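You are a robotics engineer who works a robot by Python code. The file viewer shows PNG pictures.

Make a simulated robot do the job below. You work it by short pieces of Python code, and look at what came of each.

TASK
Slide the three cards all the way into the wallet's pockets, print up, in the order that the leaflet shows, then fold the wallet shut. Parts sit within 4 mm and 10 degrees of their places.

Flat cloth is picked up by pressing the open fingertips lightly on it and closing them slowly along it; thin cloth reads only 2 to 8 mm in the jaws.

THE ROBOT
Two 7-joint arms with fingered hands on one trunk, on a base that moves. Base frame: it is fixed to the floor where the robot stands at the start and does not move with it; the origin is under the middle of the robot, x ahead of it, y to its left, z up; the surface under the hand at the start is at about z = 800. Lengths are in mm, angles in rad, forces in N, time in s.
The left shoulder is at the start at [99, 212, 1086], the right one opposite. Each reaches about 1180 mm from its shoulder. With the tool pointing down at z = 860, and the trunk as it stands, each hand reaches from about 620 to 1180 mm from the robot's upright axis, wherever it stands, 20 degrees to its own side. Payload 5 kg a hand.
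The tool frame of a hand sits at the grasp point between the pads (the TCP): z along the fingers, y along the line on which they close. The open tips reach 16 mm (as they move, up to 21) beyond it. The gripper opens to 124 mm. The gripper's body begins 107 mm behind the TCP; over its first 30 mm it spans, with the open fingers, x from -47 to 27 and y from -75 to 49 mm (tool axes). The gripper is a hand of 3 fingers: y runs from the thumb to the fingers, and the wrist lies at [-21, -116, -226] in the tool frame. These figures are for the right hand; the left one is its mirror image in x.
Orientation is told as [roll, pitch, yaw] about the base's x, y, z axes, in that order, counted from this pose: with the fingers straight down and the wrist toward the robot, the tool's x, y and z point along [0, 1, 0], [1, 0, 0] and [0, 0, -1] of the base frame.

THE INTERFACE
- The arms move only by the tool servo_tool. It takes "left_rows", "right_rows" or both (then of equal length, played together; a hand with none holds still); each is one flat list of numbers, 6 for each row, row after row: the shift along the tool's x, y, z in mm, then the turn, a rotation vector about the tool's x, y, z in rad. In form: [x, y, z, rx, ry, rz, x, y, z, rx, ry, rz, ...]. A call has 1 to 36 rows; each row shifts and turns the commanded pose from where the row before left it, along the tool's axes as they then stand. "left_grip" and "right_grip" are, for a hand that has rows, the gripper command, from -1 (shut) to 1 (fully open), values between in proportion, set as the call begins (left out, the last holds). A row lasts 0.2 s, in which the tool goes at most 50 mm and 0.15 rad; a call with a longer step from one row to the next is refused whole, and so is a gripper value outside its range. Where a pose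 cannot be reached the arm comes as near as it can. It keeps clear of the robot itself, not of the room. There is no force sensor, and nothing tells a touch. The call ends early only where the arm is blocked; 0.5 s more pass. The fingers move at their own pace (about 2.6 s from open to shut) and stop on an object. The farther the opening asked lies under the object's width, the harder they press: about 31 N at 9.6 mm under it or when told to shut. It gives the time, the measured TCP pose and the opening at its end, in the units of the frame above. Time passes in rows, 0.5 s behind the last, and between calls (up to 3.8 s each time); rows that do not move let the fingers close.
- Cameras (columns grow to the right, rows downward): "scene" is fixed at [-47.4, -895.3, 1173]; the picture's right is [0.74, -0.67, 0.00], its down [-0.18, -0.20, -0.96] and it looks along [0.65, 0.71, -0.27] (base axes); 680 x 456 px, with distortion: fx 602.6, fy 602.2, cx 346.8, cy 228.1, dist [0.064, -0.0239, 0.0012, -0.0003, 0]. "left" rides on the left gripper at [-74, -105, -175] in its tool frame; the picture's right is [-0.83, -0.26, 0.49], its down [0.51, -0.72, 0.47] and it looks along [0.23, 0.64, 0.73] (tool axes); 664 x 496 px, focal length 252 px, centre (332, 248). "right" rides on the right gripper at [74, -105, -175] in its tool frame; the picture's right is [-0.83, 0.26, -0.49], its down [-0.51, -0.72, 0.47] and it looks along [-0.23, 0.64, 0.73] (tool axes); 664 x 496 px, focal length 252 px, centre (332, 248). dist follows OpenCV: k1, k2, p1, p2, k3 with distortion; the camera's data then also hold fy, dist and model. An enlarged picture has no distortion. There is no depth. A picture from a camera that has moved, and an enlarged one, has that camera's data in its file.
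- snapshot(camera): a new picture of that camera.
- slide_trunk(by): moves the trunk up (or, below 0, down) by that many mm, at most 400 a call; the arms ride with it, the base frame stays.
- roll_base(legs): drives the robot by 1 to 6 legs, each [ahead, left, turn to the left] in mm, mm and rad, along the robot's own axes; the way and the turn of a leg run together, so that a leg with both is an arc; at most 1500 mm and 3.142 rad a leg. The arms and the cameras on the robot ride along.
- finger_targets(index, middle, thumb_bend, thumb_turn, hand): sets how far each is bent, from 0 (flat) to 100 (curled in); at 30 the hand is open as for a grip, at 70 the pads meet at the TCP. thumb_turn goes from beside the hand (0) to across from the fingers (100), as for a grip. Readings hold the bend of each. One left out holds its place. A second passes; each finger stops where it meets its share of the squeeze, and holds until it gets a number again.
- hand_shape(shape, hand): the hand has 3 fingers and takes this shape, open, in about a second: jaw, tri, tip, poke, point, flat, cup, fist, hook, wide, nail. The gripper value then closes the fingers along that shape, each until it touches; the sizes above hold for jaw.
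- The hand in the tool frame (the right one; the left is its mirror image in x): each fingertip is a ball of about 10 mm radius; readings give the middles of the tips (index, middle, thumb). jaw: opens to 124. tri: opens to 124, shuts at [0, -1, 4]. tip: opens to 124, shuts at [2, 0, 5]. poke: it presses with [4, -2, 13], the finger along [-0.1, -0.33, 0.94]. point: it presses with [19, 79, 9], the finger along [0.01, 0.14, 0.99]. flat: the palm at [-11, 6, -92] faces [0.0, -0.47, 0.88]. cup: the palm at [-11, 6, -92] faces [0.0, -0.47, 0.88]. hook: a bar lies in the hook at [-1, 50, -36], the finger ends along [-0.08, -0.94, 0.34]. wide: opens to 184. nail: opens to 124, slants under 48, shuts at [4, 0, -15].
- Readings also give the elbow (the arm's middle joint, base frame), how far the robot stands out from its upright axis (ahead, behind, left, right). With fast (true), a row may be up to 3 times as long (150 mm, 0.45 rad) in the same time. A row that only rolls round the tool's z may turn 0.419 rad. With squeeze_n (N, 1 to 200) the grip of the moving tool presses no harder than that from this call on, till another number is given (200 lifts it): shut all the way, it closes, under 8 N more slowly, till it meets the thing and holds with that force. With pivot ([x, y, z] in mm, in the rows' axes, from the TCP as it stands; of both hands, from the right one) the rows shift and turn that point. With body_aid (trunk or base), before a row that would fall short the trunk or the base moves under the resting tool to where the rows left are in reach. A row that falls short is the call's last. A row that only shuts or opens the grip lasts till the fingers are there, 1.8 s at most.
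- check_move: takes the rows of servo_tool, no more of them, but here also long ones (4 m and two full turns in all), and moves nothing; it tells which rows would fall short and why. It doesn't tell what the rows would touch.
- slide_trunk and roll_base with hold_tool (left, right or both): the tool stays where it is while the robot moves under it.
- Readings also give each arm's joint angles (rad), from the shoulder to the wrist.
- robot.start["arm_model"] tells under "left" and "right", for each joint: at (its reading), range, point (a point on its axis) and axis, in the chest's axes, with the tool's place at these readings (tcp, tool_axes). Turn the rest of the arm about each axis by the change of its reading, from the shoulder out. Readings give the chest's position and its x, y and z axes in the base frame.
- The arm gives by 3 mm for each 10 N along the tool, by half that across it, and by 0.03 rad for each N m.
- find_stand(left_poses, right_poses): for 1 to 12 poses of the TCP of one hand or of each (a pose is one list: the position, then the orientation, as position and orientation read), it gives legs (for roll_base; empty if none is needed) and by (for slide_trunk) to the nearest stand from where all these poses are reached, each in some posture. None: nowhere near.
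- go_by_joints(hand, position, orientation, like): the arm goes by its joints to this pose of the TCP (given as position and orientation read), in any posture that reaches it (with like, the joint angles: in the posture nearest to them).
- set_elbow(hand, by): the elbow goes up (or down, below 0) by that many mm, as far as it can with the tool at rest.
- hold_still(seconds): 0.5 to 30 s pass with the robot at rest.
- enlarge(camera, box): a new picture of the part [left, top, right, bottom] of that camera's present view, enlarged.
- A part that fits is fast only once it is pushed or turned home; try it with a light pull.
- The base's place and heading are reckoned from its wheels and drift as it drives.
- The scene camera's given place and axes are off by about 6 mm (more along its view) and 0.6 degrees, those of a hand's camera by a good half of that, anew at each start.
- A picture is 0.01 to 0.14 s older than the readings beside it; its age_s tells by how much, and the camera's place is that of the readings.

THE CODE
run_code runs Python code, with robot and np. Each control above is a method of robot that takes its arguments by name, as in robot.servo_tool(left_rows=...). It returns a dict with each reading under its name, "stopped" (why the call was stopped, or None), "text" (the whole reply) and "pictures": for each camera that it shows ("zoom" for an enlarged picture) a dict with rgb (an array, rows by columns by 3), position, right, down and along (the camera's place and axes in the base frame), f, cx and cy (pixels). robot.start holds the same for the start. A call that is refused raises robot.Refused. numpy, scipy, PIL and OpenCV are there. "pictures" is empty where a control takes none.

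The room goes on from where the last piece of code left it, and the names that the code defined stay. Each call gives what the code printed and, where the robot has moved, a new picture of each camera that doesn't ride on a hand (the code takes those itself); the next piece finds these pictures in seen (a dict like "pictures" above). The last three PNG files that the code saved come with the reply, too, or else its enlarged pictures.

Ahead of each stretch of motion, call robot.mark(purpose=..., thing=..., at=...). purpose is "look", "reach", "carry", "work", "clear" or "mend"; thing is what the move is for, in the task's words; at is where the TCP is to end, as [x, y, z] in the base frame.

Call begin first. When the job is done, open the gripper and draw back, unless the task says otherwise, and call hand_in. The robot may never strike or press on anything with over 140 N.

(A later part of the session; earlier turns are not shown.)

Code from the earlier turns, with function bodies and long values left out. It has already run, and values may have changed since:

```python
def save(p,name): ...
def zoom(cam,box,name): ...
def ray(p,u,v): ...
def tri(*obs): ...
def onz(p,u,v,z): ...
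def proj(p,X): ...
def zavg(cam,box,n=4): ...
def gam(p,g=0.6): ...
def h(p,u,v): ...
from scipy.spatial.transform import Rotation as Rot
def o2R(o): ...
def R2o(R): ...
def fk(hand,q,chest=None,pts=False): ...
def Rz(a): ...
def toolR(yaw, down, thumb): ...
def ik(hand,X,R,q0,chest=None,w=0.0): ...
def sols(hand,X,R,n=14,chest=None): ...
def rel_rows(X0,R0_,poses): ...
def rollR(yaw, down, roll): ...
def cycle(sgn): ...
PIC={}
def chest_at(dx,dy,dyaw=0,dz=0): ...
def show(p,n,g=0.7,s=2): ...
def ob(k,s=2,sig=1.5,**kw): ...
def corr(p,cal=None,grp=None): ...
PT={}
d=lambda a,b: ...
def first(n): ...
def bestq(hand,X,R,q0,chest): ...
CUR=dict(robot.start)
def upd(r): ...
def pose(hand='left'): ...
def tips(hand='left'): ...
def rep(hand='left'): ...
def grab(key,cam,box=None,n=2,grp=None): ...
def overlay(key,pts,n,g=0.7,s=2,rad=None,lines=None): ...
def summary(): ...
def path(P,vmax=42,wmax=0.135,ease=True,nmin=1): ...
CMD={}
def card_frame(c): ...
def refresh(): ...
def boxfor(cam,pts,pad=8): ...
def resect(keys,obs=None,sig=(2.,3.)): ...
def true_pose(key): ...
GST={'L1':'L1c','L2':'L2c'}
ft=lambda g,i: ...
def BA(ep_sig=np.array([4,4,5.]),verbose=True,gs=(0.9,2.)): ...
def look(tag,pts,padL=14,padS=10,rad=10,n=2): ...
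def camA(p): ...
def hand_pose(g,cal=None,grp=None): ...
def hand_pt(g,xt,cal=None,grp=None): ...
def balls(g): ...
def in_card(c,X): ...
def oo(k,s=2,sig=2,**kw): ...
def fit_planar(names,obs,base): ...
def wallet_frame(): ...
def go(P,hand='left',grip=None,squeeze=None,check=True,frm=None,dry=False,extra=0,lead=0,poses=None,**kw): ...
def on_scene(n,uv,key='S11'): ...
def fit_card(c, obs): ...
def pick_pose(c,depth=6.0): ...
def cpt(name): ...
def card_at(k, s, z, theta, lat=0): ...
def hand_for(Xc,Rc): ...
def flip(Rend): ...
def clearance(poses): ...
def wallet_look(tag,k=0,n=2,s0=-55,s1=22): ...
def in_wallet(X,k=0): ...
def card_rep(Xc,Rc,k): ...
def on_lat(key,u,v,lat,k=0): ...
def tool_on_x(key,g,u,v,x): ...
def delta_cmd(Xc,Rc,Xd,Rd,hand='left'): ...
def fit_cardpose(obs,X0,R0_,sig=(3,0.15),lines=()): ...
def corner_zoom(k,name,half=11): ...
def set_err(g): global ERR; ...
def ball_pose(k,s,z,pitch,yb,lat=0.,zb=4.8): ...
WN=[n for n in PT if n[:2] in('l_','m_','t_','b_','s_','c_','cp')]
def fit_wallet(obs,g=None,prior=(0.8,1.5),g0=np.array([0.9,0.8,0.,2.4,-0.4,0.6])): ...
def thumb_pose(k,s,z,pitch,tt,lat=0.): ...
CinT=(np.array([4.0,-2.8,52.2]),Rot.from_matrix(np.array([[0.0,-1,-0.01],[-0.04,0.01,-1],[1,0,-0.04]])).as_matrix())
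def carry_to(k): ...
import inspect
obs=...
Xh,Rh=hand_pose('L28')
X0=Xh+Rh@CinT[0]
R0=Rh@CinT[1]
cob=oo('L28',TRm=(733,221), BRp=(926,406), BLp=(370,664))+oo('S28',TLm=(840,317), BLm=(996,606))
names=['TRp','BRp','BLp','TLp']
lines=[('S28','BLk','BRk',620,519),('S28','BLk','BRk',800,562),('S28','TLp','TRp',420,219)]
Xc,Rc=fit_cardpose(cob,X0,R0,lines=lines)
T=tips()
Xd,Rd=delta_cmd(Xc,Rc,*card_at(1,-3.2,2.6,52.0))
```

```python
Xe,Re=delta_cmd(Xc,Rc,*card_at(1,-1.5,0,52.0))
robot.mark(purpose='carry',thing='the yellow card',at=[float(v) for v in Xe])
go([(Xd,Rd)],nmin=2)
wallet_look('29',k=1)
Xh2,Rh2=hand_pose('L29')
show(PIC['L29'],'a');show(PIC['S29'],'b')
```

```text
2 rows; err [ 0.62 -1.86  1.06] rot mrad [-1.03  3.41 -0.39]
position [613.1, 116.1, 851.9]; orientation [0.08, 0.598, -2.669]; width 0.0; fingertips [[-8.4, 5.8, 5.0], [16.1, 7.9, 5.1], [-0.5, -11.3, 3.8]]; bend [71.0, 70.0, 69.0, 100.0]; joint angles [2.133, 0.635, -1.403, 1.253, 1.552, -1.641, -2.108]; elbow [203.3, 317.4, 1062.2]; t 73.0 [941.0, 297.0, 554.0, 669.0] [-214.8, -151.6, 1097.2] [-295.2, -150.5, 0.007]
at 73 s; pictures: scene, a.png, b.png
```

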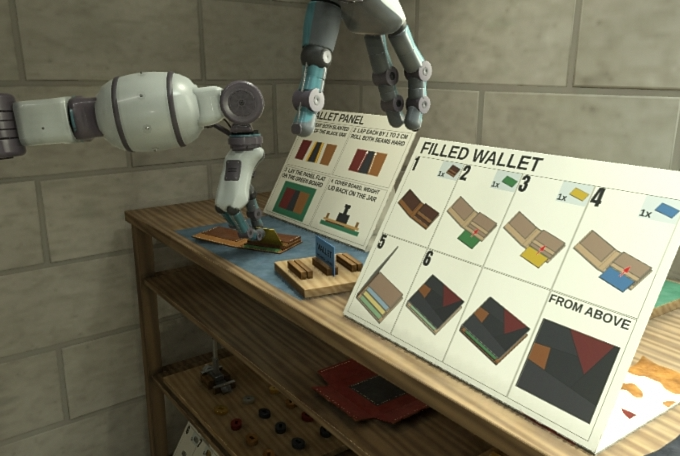

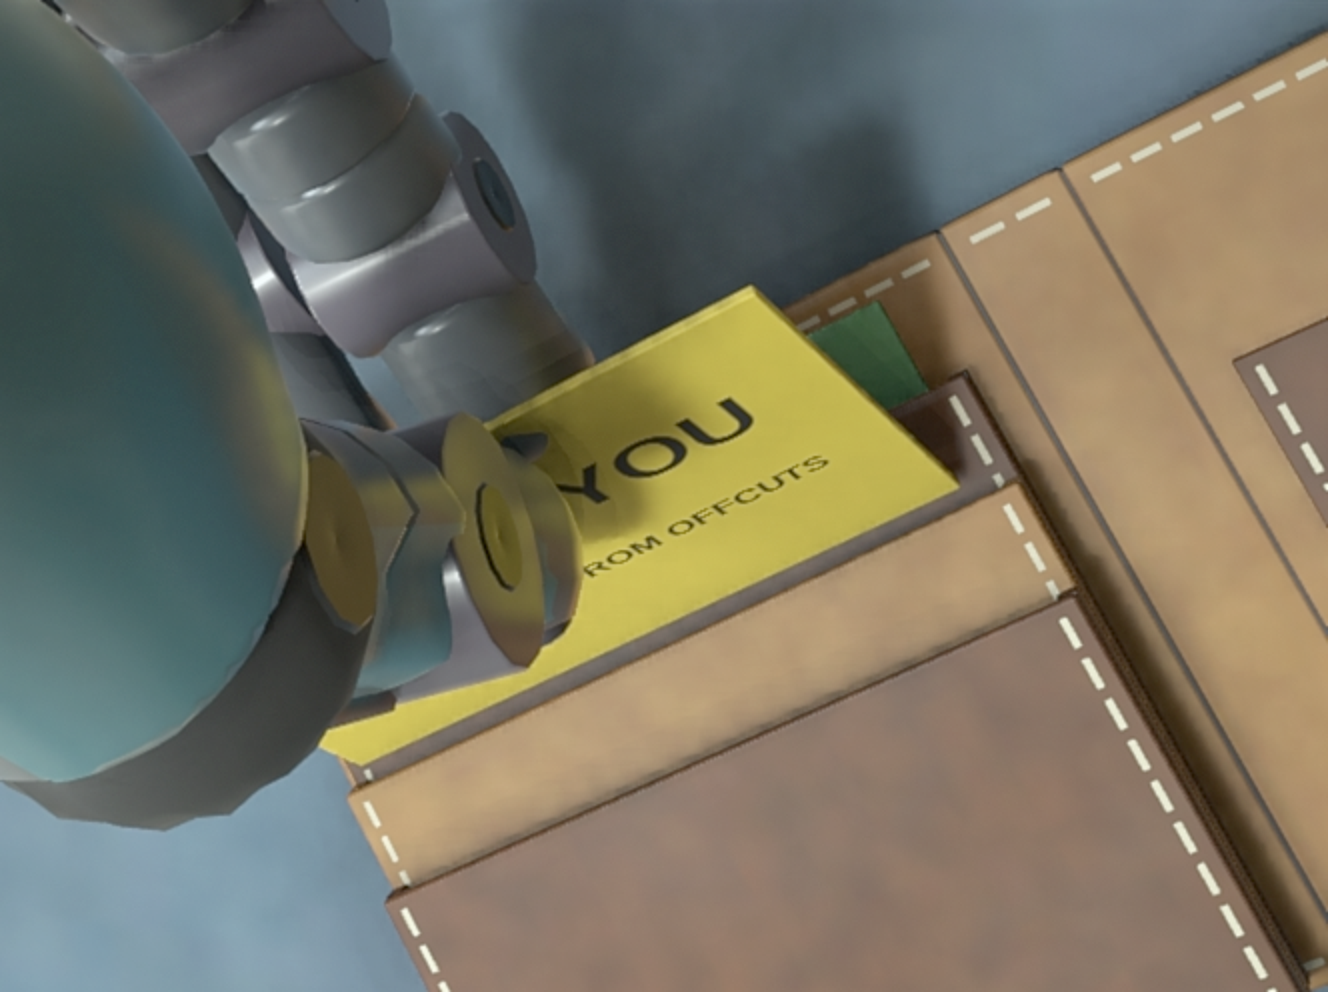

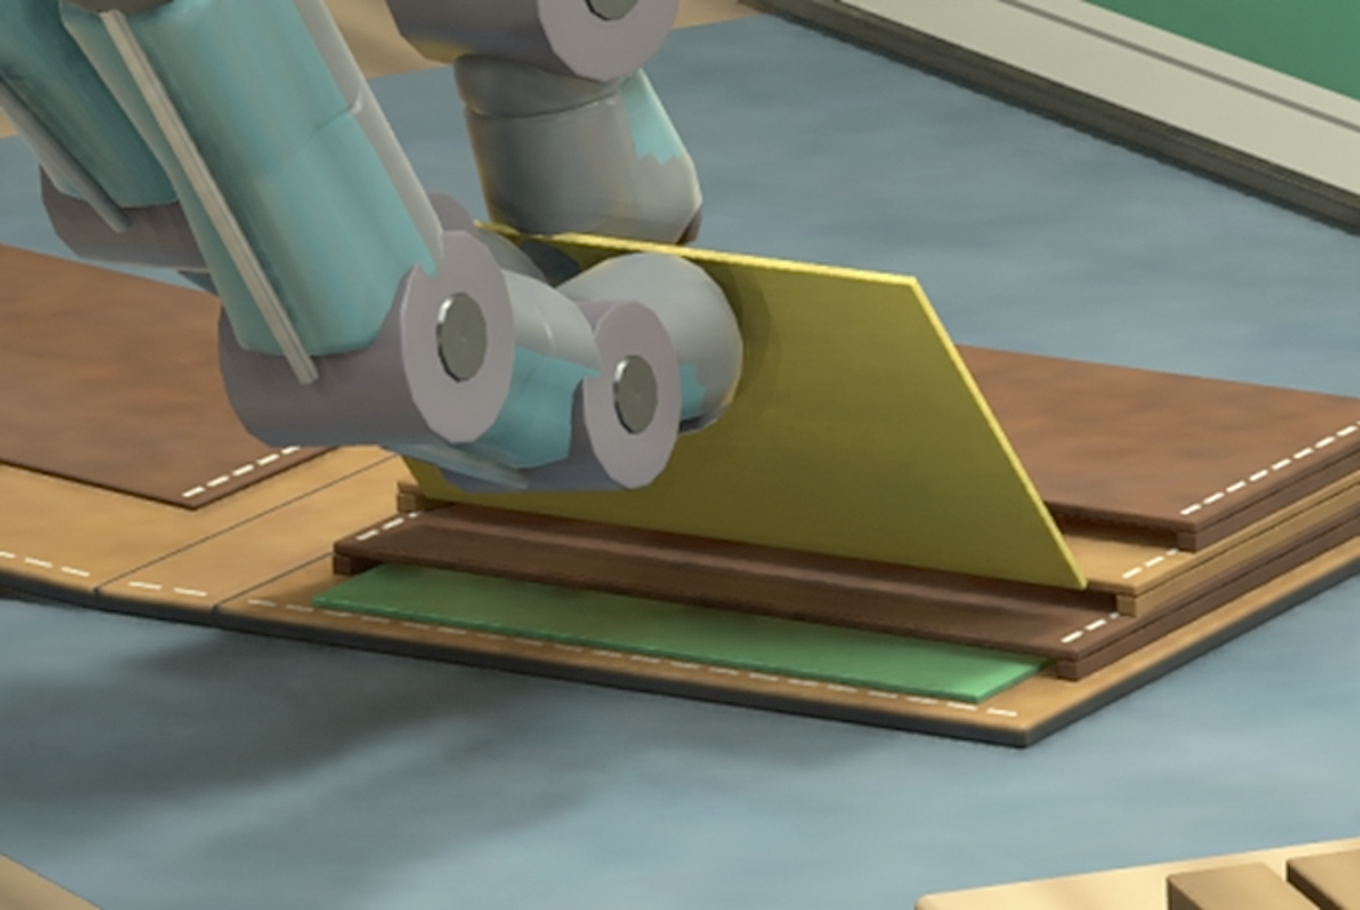

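```python
obs=oo('L29',l_nL=(966,371), m_nL=(1020,483), m_nR=(349,795), t_nL=(1078,593), t_nR=(387,900), b_nL=(938,231), s_nL=(1060,168), cp_nR=(1235,360))+oo('S29',l_nR=(1076,654), b_nR=(1026,731), t_nR=(1194,524), m_nR=(1134,590), l_nL=(333,545), b_nL=(215,608))
fit_wallet(obs,'L29')
Xh2,Rh2=hand_pose('L29');set_err('L29')
Ct=(Rh.T@(Xc-Xh),Rh.T@Rc)
X0=Xh2+Rh2@Ct[0];R0=Rh2@Ct[1];card_rep(X0,R0,1)
cob=oo('L29',TRm=(752,288), BRp=(959,487), BLp=(362,765))+oo('S29',TLm=(914,279), BLm=(1084,585))
Xc2,Rc2=fit_cardpose(cob,X0,R0,lines=[('S29','BLk','BRk',420,494),('S29','BLk','BRk',700,534),('S29','TLp','TRp',480,222)])
card_rep(Xc2,Rc2,1)
```

```text
wallet shift [14.07  6.13  5.33] cam [ 0.77  0.56 -1.14  2.94  0.1   0.48] res 2.4367850904797024
err [ 2.23 -0.33  0.05] [ 1.06  5.41 -0.32]
corners (s,lat,z): lead left [[-3.48 41.63  4.14]] lead right [[ -4.13 -43.67   4.41]] trail [[-36.65  42.01  46.5 ]] [[-37.3  -43.28  46.76]] theta 51.929229498339915
card fit res [ 0.34 -0.11  0.2  -0.54 -0.23 -0.1  -0.16  1.05  0.84 -0.49  0.21  0.08 -1.1 ]
corners (s,lat,z): lead left [[-3.52 41.6   4.14]] lead right [[ -4.06 -43.7    4.4 ]] trail [[-36.66  41.94  46.51]] [[-37.21 -43.36  46.78]] theta 51.96592333528475
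at 73 s; pictures: none, as the robot has not moved
```

```python
Xe,Re=delta_cmd(Xc2,Rc2,*card_at(1,-1.8,0.0,52.0))
Xm,Rm=delta_cmd(Xc2,Rc2,*card_at(1,-3.2,1.2,52.0))
robot.mark(purpose='carry',thing='the yellow card',at=[float(v) for v in Xe])
go(None,poses=[(Xm,Rm),(Xe,Re)])
wallet_look('30',k=1)
show(PIC['L30'],'a');show(PIC['S30'],'b')
```

```text
2 rows; err [-0.92 -0.19 -0.11] rot mrad [-1.75  1.5   2.4 ]
position [613.1, 119.2, 846.5]; orientation [0.078, 0.599, -2.661]; width 0.0; fingertips [[-8.4, 5.8, 5.0], [16.1, 7.9, 5.1], [-0.5, -11.3, 3.8]]; bend [71.0, 70.0, 69.0, 100.0]; joint angles [2.126, 0.635, -1.403, 1.248, 1.548, -1.635, -2.107]; elbow [205.0, 320.8, 1061.6]; t 73.6 [942.0, 297.0, 554.0, 669.0] [-214.8, -151.6, 1097.1] [-295.1, -150.5, 0.007]
at 74 s; pictures: scene, a.png, b.png
```

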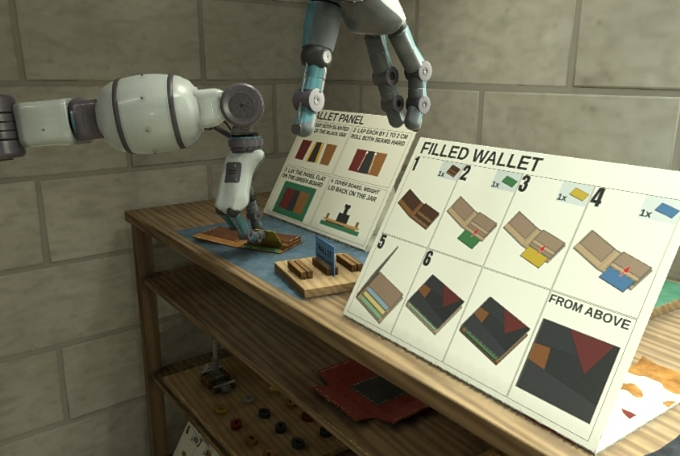

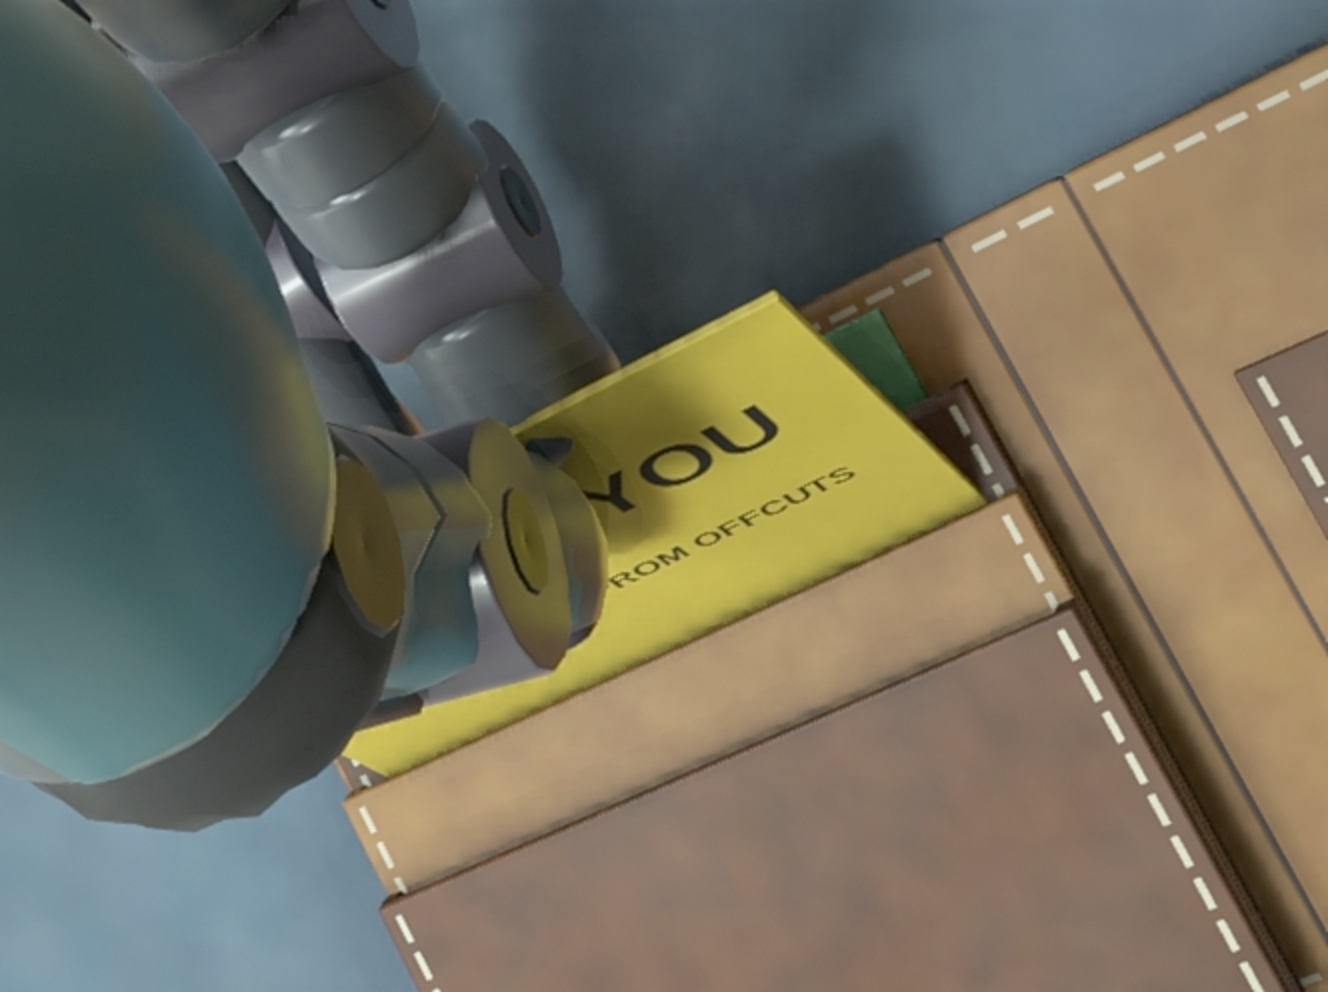

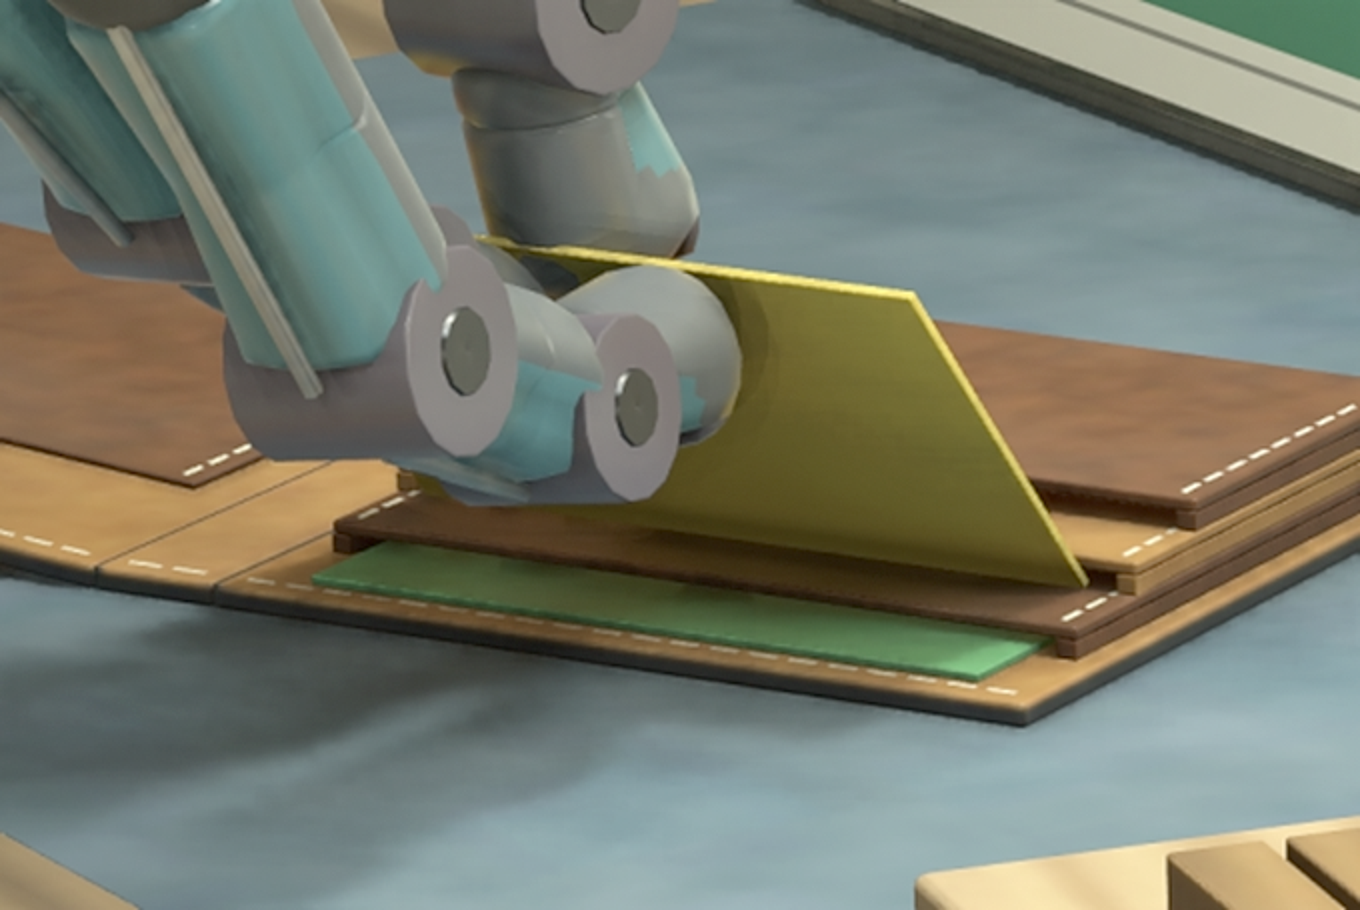

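```python
obs=oo('L30',l_nL=(966,380), m_nL=(1017,491), m_nR=(345,800), t_nL=(1074,601), t_nR=(382,905), b_nL=(940,239), s_nL=(1062,177), cp_nR=(1235,371))+oo('S30',l_nR=(1076,632), b_nR=(1026,709), t_nR=(1195,502), m_nR=(1134,568), l_nL=(333,523), b_nL=(215,586))
fit_wallet(obs,'L30')
Xh3,Rh3=hand_pose('L30');set_err('L30')
X0=Xh3+Rh3@Ct[0];R0=Rh3@Ct[1];card_rep(X0,R0,1)
cob=oo('L30',TRm=(774,292))+oo('S30',TLm=(912,294), BLm=(1086,582))
Xc3,Rc3=fit_cardpose(cob,X0,R0,lines=[('L30','TRp','BRp',984,502),('L30','TLp','BLp',386,775),('L30','TLp','BLp',345,755),('S30','BLk','BRk',700,534),('S30','TLp','TRp',480,236)])
card_rep(Xc3,Rc3,1)
print('balls',in_wallet(np.array([hand_pt('L30',ft('L30',i)) for i in range(3)]),1))
Xn,Rn=ball_pose(1,-48.0,28.6,58,19.3,0.)
print(Xn,CMD['left'][0],1000*Rot.from_matrix(Rn@CMD['left'][1].T).as_rotvec())
for g in ['L15','L16','L17','L18']:
    if g in GST: print(g,in_wallet(np.array([hand_pt(g,ft(g,i)) for i in range(3)]),0),ft(g,0),ft(g,1),ft(g,2))
```

```text
wallet shift [14.21  6.3   5.36] cam [ 0.33  0.76 -0.93  3.23  0.57  0.32] res 1.885971164730563
err [1.87 0.59 0.36] [-1.43  4.32  2.08]
corners (s,lat,z): lead left [[-2.01 43.51  0.21]] lead right [[ -1.96 -41.79   0.45]] trail [[-35.16  43.61  42.59]] [[-35.11 -41.69  42.82]] theta 51.960454866083
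card fit res [ 0.33 -0.64 -0.08  0.15  1.21  0.26  0.09  0.2   0.35 -0.11 -0.79]
corners (s,lat,z): lead left [[-1.   43.12  0.6 ]] lead right [[ -1.06 -42.18   1.03]] trail [[-35.48  43.35  41.89]] [[-35.54 -41.95  42.33]] theta 50.13516573113355
balls [[-36.61  12.76  32.99]
 [-37.55 -11.81  33.26]
 [-22.94   5.95  44.08]]
[614.7  118.37 848.61] [614.02 119.39 846.61] [ 41.52  61.72 -30.84]
L15 [[-51.67  14.5   39.2 ]
 [-55.44  -9.84  40.29]
 [-40.42   4.83  50.52]] [-8.5  7.1  5.3] [16.1  7.4  3.8] [-0.1 -9.4  3. ]
L16 [[-49.59  16.06  33.69]
 [-53.16  -8.32  34.09]
 [-38.25   6.16  44.72]] [-8.5  7.1  5.3] [16.1  7.4  3.8] [-0.1 -9.4  3. ]
L17 [[-62.    16.87  27.92]
 [-63.93  -6.35  28.15]
 [-29.8    6.07  51.66]] [-8.  19.2  5.4] [15.3 18.9  5.4] [ -0.2 -21.4   2.7]
L18 [[-70.05  16.91   9.68]
 [-73.71  -7.35   9.55]
 [-35.93   5.9   30.43]] [-8.  19.2  5.4] [16.5 20.5  4.9] [ -0.2 -21.4   2.7]
at 74 s; pictures: none, as the robot has not moved
```

```python
Xn,Rn=ball_pose(1,-47.6,28.8,58,19.3,0.4)
robot.mark(purpose='work',thing='the yellow card',at=[float(v) for v in Xn])
go([(Xn,Rn)],grip=20/62-1,lead=1,nmin=3)
wallet_look('31',k=1)
show(PIC['L31'],'a');show(PIC['S31'],'b')
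```

```text
4 rows; err [ 1.79 -0.79  0.19] rot mrad [-1.61  0.44  3.11]
position [616.7, 118.1, 849.0]; orientation [0.002, 0.562, -2.733]; width 20.7; fingertips [[-7.4, 19.0, 5.6], [16.3, 19.9, 4.6], [0.1, -21.4, 2.4]]; bend [64.0, 63.0, 63.0, 100.0]; joint angles [2.143, 0.59, -1.421, 1.18, 1.553, -1.703, -2.154]; elbow [214.8, 301.6, 1064.0]; t 75.9 [960.0, 297.0, 534.0, 669.0] [-214.8, -151.7, 1097.1] [-295.1, -150.5, 0.007]
at 76 s; pictures: scene, a.png, b.png
```

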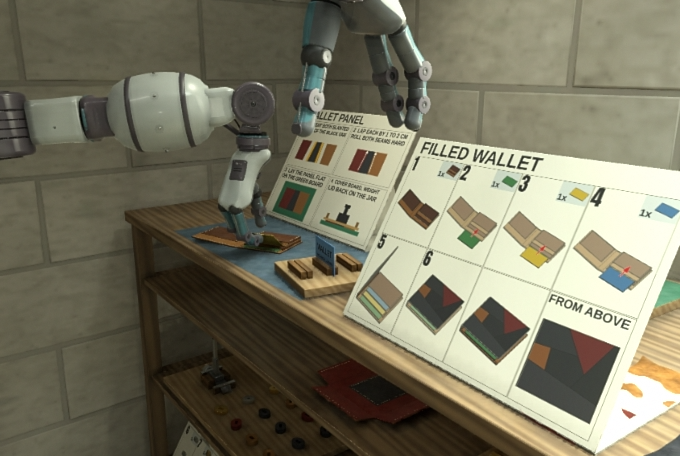

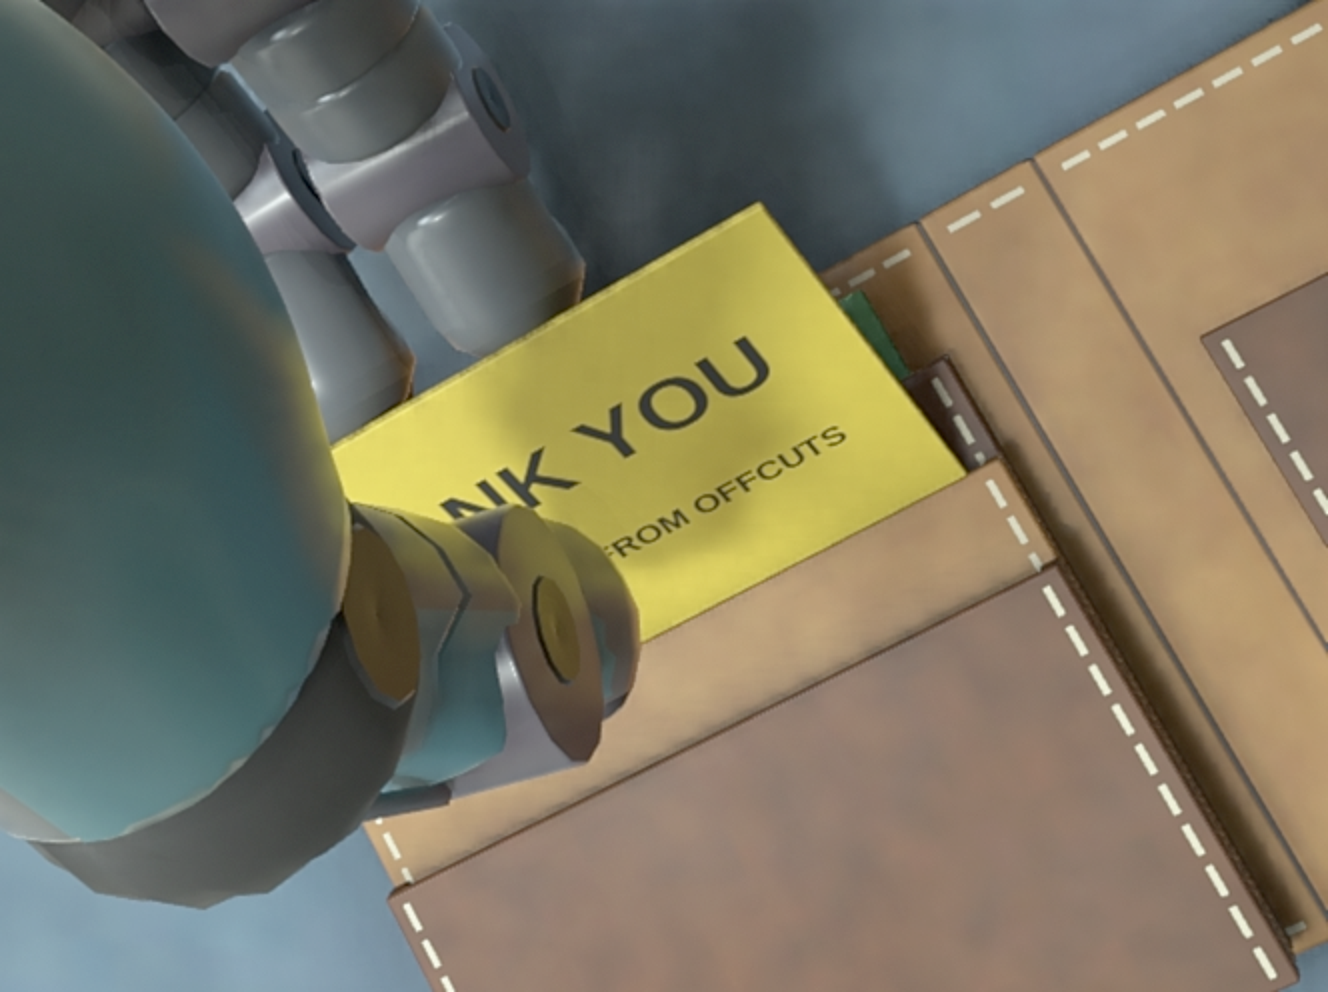

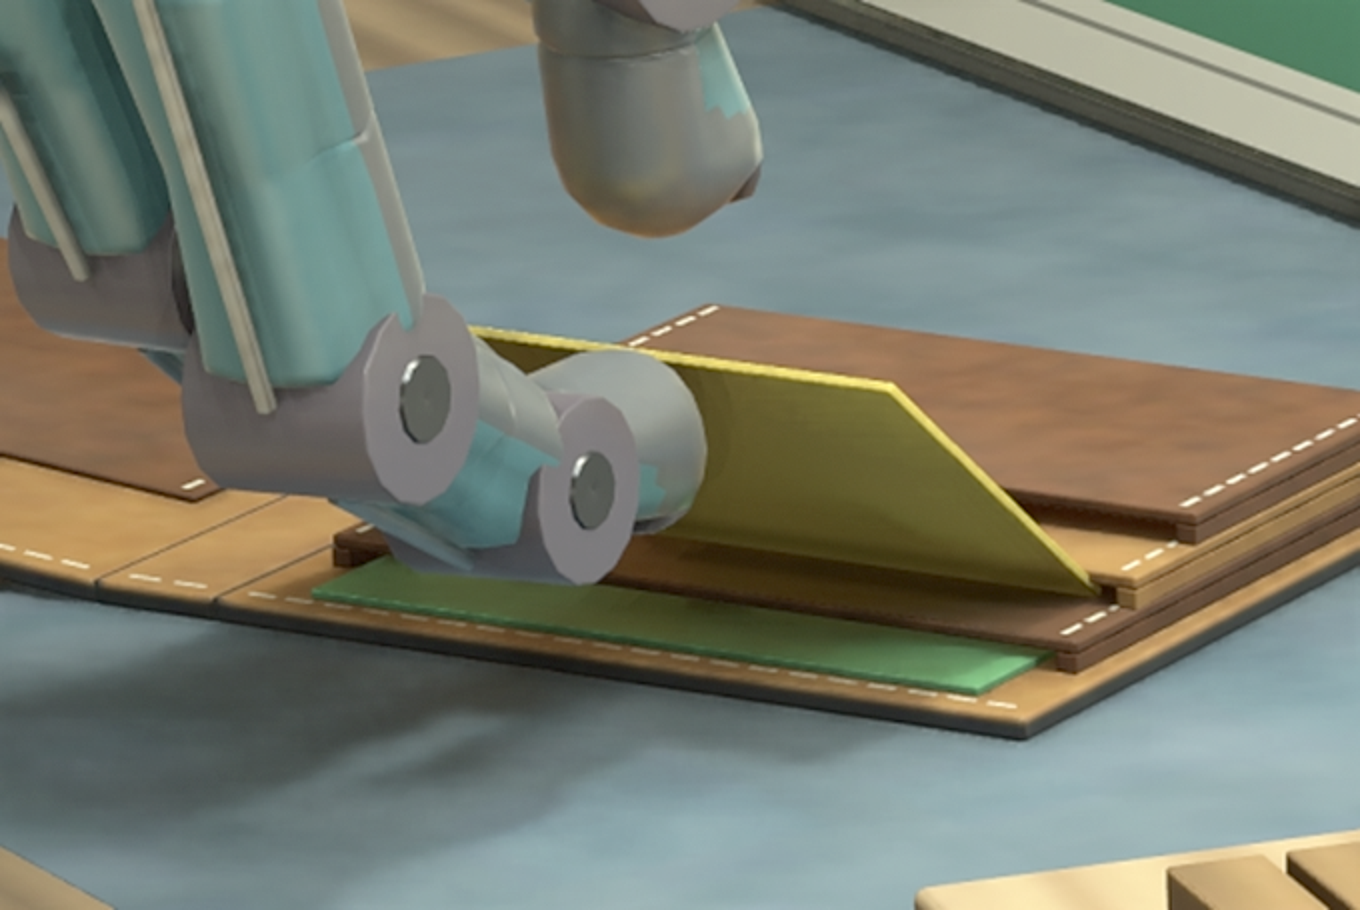

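```python
obs=oo('L31',l_nL=(947,355), m_nL=(999,458), t_nL=(1057,560), t_nR=(388,895), b_nL=(918,220), s_nL=(1032,158), cp_nR=(1201,337),t_fL=(1298,972))+oo('S31',l_nR=(1076,645), b_nR=(1026,722), t_nR=(1196,515), m_nR=(1135,581), l_nL=(333,536), b_nL=(215,599),t_fL=(712,305))
fit_wallet(obs,'L31')
set_err('L31')
cob=oo('L31',TRm=(760,204))+oo('S31',TLm=(889,386))
Xc4,Rc4=fit_cardpose(cob,*card_at(1,1,0,39,0.5),lines=[('L31','TRp','BRp',967,472),('L31','TLp','TRp',335,448),('S31','BLk','BRk',700,543),('S31','TLp','TRp',475,326),('S31','TLm','BLm',1088,585)])
card_rep(Xc4,Rc4,1)
print('balls',in_wallet(np.array([hand_pt('L31',ft('L31',i)) for i in range(3)]),1))
```

```text
wallet shift [14.29  6.23  5.18] cam [ 0.89  1.44 -0.58  3.87 -0.19 -0.04] res 1.6422874285541411
err [3.72 0.37 0.62] [-2.38  0.61  0.89]
card fit res [ 0.88 -0.82  0.72  0.44 -0.46  0.3   0.23 -0.71  0.14]
corners (s,lat,z): lead left [[ 1.44 43.17  0.34]] lead right [[  1.21 -42.13   0.44]] trail [[-39.97  43.31  34.69]] [[-40.19 -41.99  34.79]] theta 39.67899160363263
balls [[-45.33  10.55  28.48]
 [-46.58 -13.15  28.9 ]
 [-12.83   3.17  52.72]]
at 76 s; pictures: none, as the robot has not moved
```

```python
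ps=[ball_pose(1,s,z,p,19.4,0.0,5.2) for s,z,p in [(-49.3,25.6,59.5),(-51.7,22.1,61),(-53.5,18,62),(-54.6,13.8,63),(-54.8,11.0,63),(-54.4,9.0,63)]]
robot.mark(purpose='work',thing='the yellow card',at=[float(v) for v in ps[-1][0]])
go(None,poses=ps)
wallet_look('32',k=1)
show(PIC['L32'],'a');show(PIC['S32'],'b')
```

```text
6 rows; err [ 1.36 -0.4   0.11] rot mrad [-0.48 -1.58  0.5 ]
position [609.4, 116.1, 828.0]; orientation [-0.001, 0.474, -2.739]; width 20.7; fingertips [[-7.4, 19.0, 5.6], [16.3, 19.9, 4.6], [0.1, -21.4, 2.4]]; bend [64.0, 63.0, 63.0, 100.0]; joint angles [2.126, 0.567, -1.431, 1.115, 1.609, -1.733, -2.187]; elbow [221.0, 288.0, 1058.2]; t 77.5 [976.0, 297.0, 523.0, 669.0] [-215.1, -151.0, 1097.9] [-295.2, -150.5, 0.007]
at 77 s; pictures: scene, a.png, b.png
```

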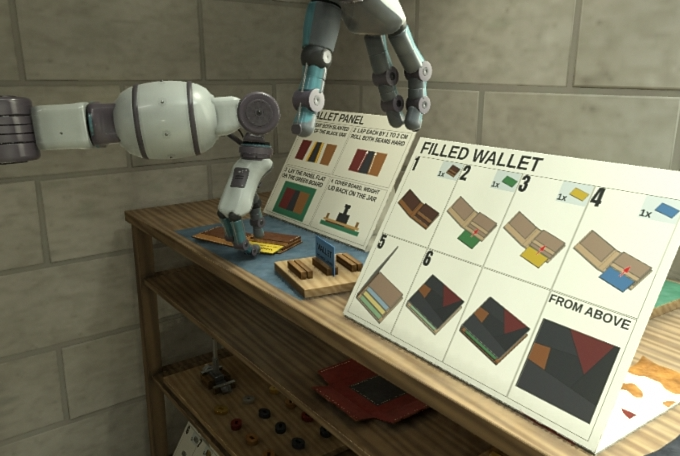

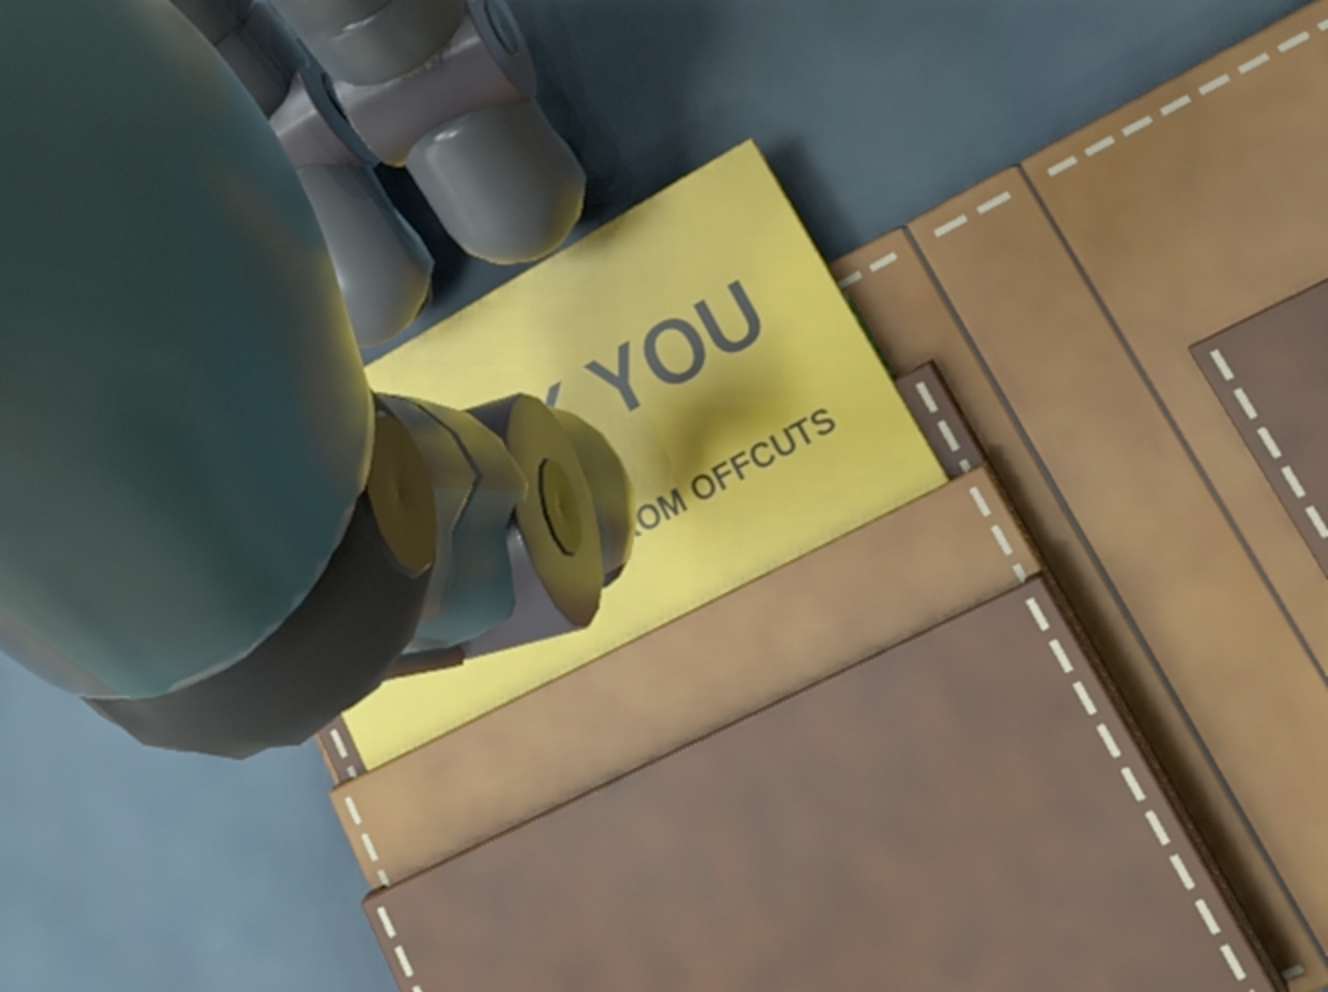

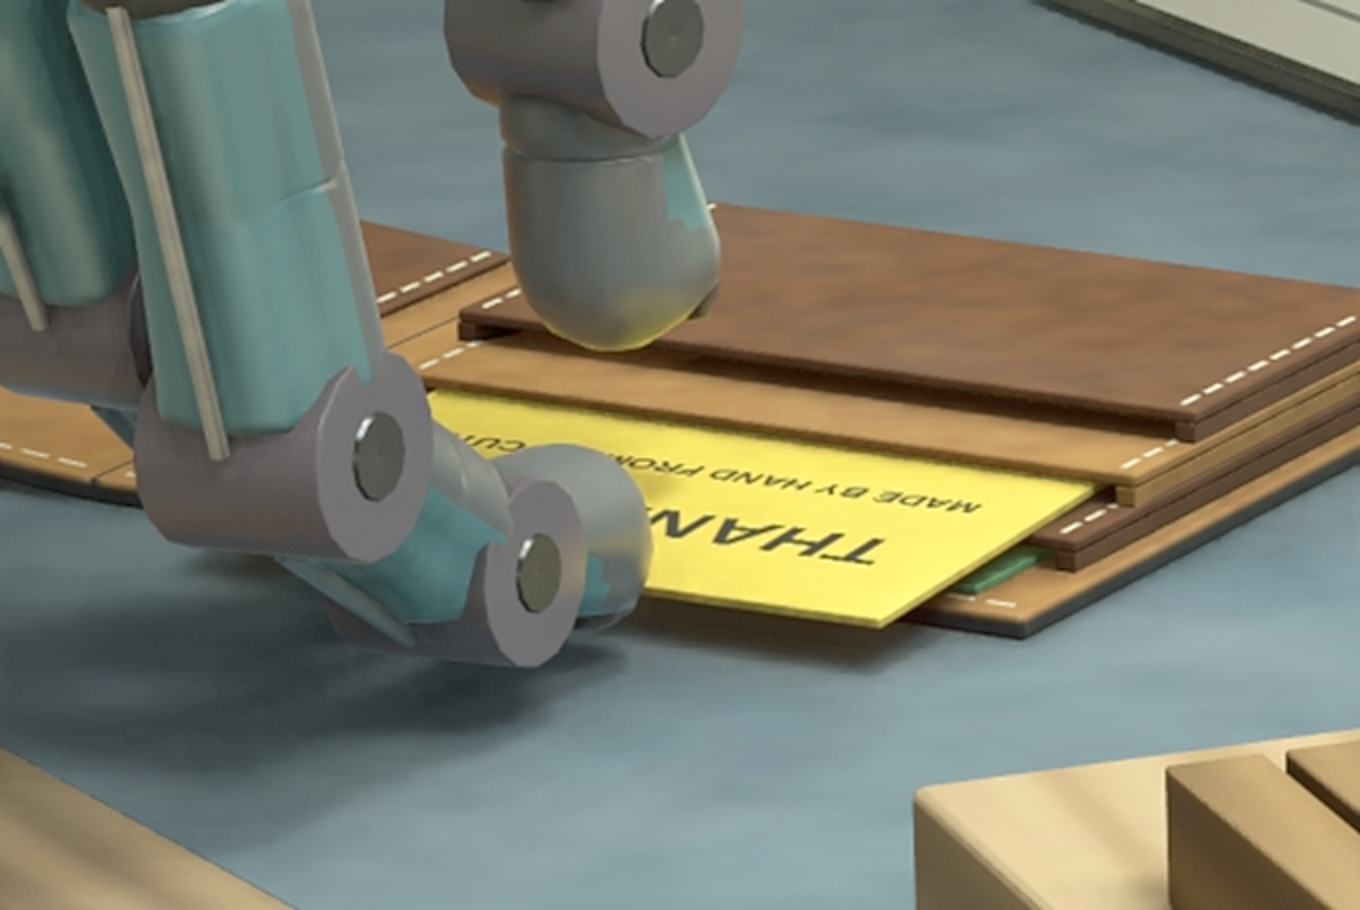

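```python
obs=oo('L32',l_nL=(932,360), m_nL=(984,464), m_nR=(331,792),t_nL=(1040,572), t_nR=(363,900), b_nL=(905,225), s_nL=(1019,164), cp_nR=(1189,347))+oo('S32',l_nR=(1075,543), b_nR=(1026,620), t_nR=(1195,413), m_nR=(1134,479), t_nL=(460,311),t_fL=(714,203))
fit_wallet(obs,'L32')
set_err('L32')
cob=oo('L32',TRp=(751,139))+oo('S32',TLp=(880,620))
Xc5,Rc5=fit_cardpose(cob,*card_at(1,9,1.1,-3,0.5),sig=(3,0.05),lines=[('L32','TRp','BRp',948,480),('L32','TLp','TRp',368,366),('L32','TLp','BLp',366,770),('S32','TLp','TRp',650,588),('S32','TLp','BLp',1095,483)])
card_rep(Xc5,Rc5,1)
print('balls',in_wallet(np.array([hand_pt('L32',ft('L32',i)) for i in range(3)]),1))
for g in ['L19','L20','L21','L22','L23','L24','L25','L26']:
    if g in GST:
        st=PIC[GST[g]]['state'];print(g,st['left_fingertips'],st.get('left_bend'),st.get('left_orientation'))
```

```text
wallet shift [14.2   6.01  5.14] cam [ 0.14  2.03 -0.91  4.14  0.67 -0.27] res 2.6432745766152266
err [ 2.87  0.63 -0.53] [2.67 1.6  0.24]
card fit res [ 0.48 -0.1   0.45 -0.07 -0.44  0.44  0.45 -0.    0.11]
corners (s,lat,z): lead left [[ 6.63 42.83  1.45]] lead right [[  8.1  -42.46   1.93]] trail [[-47.07  41.89  -1.6 ]] [[-45.61 -43.4   -1.12]] theta -3.246944399982135
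balls [[-54.36  11.88   7.7 ]
 [-55.61 -11.82   8.06]
 [-19.84   4.28  28.89]]
L19 [[-8.0, 19.2, 5.4], [16.0, 19.0, 4.9], [-0.2, -21.4, 2.7]] [64.0, 64.0, 63.0, 100.0] [0.003, 0.469, -2.829]
L20 [[-8.9, 20.7, 5.2], [15.1, 19.1, 5.1], [-0.2, -21.4, 2.7]] [63.0, 64.0, 63.0, 100.0] [0.0, 0.474, -2.807]
L21 [[-10.2, 4.9, -0.7], [15.4, 6.7, -1.2], [-0.2, -21.4, 2.7]] [73.0, 72.0, 63.0, 100.0] [0.002, 0.301, -2.779]
L22 [[-8.0, -8.5, -9.5], [13.9, -8.7, -11.8], [0.1, -22.0, 4.0]] [77.0, 77.0, 63.0, 100.0] [0.002, 0.301, -2.779]
L23 [[-7.8, -11.3, -12.2], [13.1, -12.6, -18.6], [-0.1, -23.4, 3.6]] [78.0, 80.0, 62.0, 100.0] [-0.001, 0.289, -2.781]
L24 [[-7.5, -11.8, -12.8], [13.0, -14.8, -23.9], [-0.1, -23.4, 3.6]] [78.0, 82.0, 62.0, 100.0] [0.008, 0.295, -2.762]
L25 [[-7.5, -11.8, -12.8], [13.2, -15.0, -25.1], [-0.1, -23.4, 3.6]] [79.0, 82.0, 62.0, 100.0] [0.01, 0.295, -2.761]
L26 [[-8.3, 16.6, 5.9], [14.8, 16.9, 5.4], [0.3, -19.0, 2.7]] [65.0, 65.0, 64.0, 100.0] [-0.005, 0.001, -0.297]
at 77 s; pictures: none, as the robot has not moved
```

```python
TT=[0,-21.9,3.7]
X,R=CMD['left'];o,f,e,wy=wallet_frame()
P1=(X-f*12+[0,0,3],rollR(wy,66,-180))
P2=thumb_pose(1,-60,27,73,TT,-0.3)
ps=path([(X,R),P1,P2],nmin=3)
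for Xp_,Rp_ in ps: print(in_wallet(Xp_+ERR[0]+np.array(CUR['left_fingertips'])@Rp_.T,1).round(1).tolist())
robot.mark(purpose='reach',thing='the yellow card',at=[float(v) for v in thumb_pose(1,-58,8.3,73,TT,-0.3)[0]])
go(None,poses=ps,squeeze=10)
r=upd(robot.finger_targets(index=77,middle=77,hand='left'));rep('left')
wallet_look('33',k=1,s0=-75,s1=15)
show(PIC['L33'],'a');show(PIC['S33'],'b')
```

```text
[[-68.2, 11.8, 11.5], [-69.4, -11.9, 12.1], [-32.5, 4.3, 30.7]]
[[-83.0, 10.2, 12.4], [-84.1, -13.5, 13.1], [-46.2, 2.7, 29.5]]
[[-98.6, 7.1, 13.2], [-99.7, -16.6, 14.0], [-60.9, -0.4, 28.1]]
3 rows; err [ 1.49 -1.28  1.47] rot mrad [-1.13  0.75 -0.  ]
position [572.7, 94.4, 832.2]; orientation [0.004, 0.296, -2.738]; width 20.7; fingertips [[-7.4, 19.0, 5.6], [16.3, 19.9, 4.6], [0.1, -21.4, 2.4]]; bend [64.0, 63.0, 63.0, 100.0]; joint angles [2.107, 0.553, -1.389, 1.101, 1.728, -1.85, -2.159]; elbow [218.9, 285.3, 1049.4]; t 78.5 [983.0, 297.0, 519.0, 669.0] [-215.2, -151.0, 1097.9] [-295.2, -150.5, 0.007]
position [572.7, 94.5, 832.3]; orientation [0.004, 0.296, -2.738]; width 6.3; fingertips [[-8.8, -4.6, -4.3], [15.6, -1.1, -7.2], [0.1, -21.4, 2.4]]; bend [75.0, 75.0, 63.0, 100.0]; joint angles [2.107, 0.553, -1.389, 1.101, 1.73, -1.852, -2.159]; elbow [218.9, 285.3, 1049.4]; t 79.8 [983.0, 297.0, 519.0, 669.0] [-215.2, -151.0, 1097.9] [-295.1, -150.5, 0.007]
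at 80 s; pictures: scene, a.png, b.png
```

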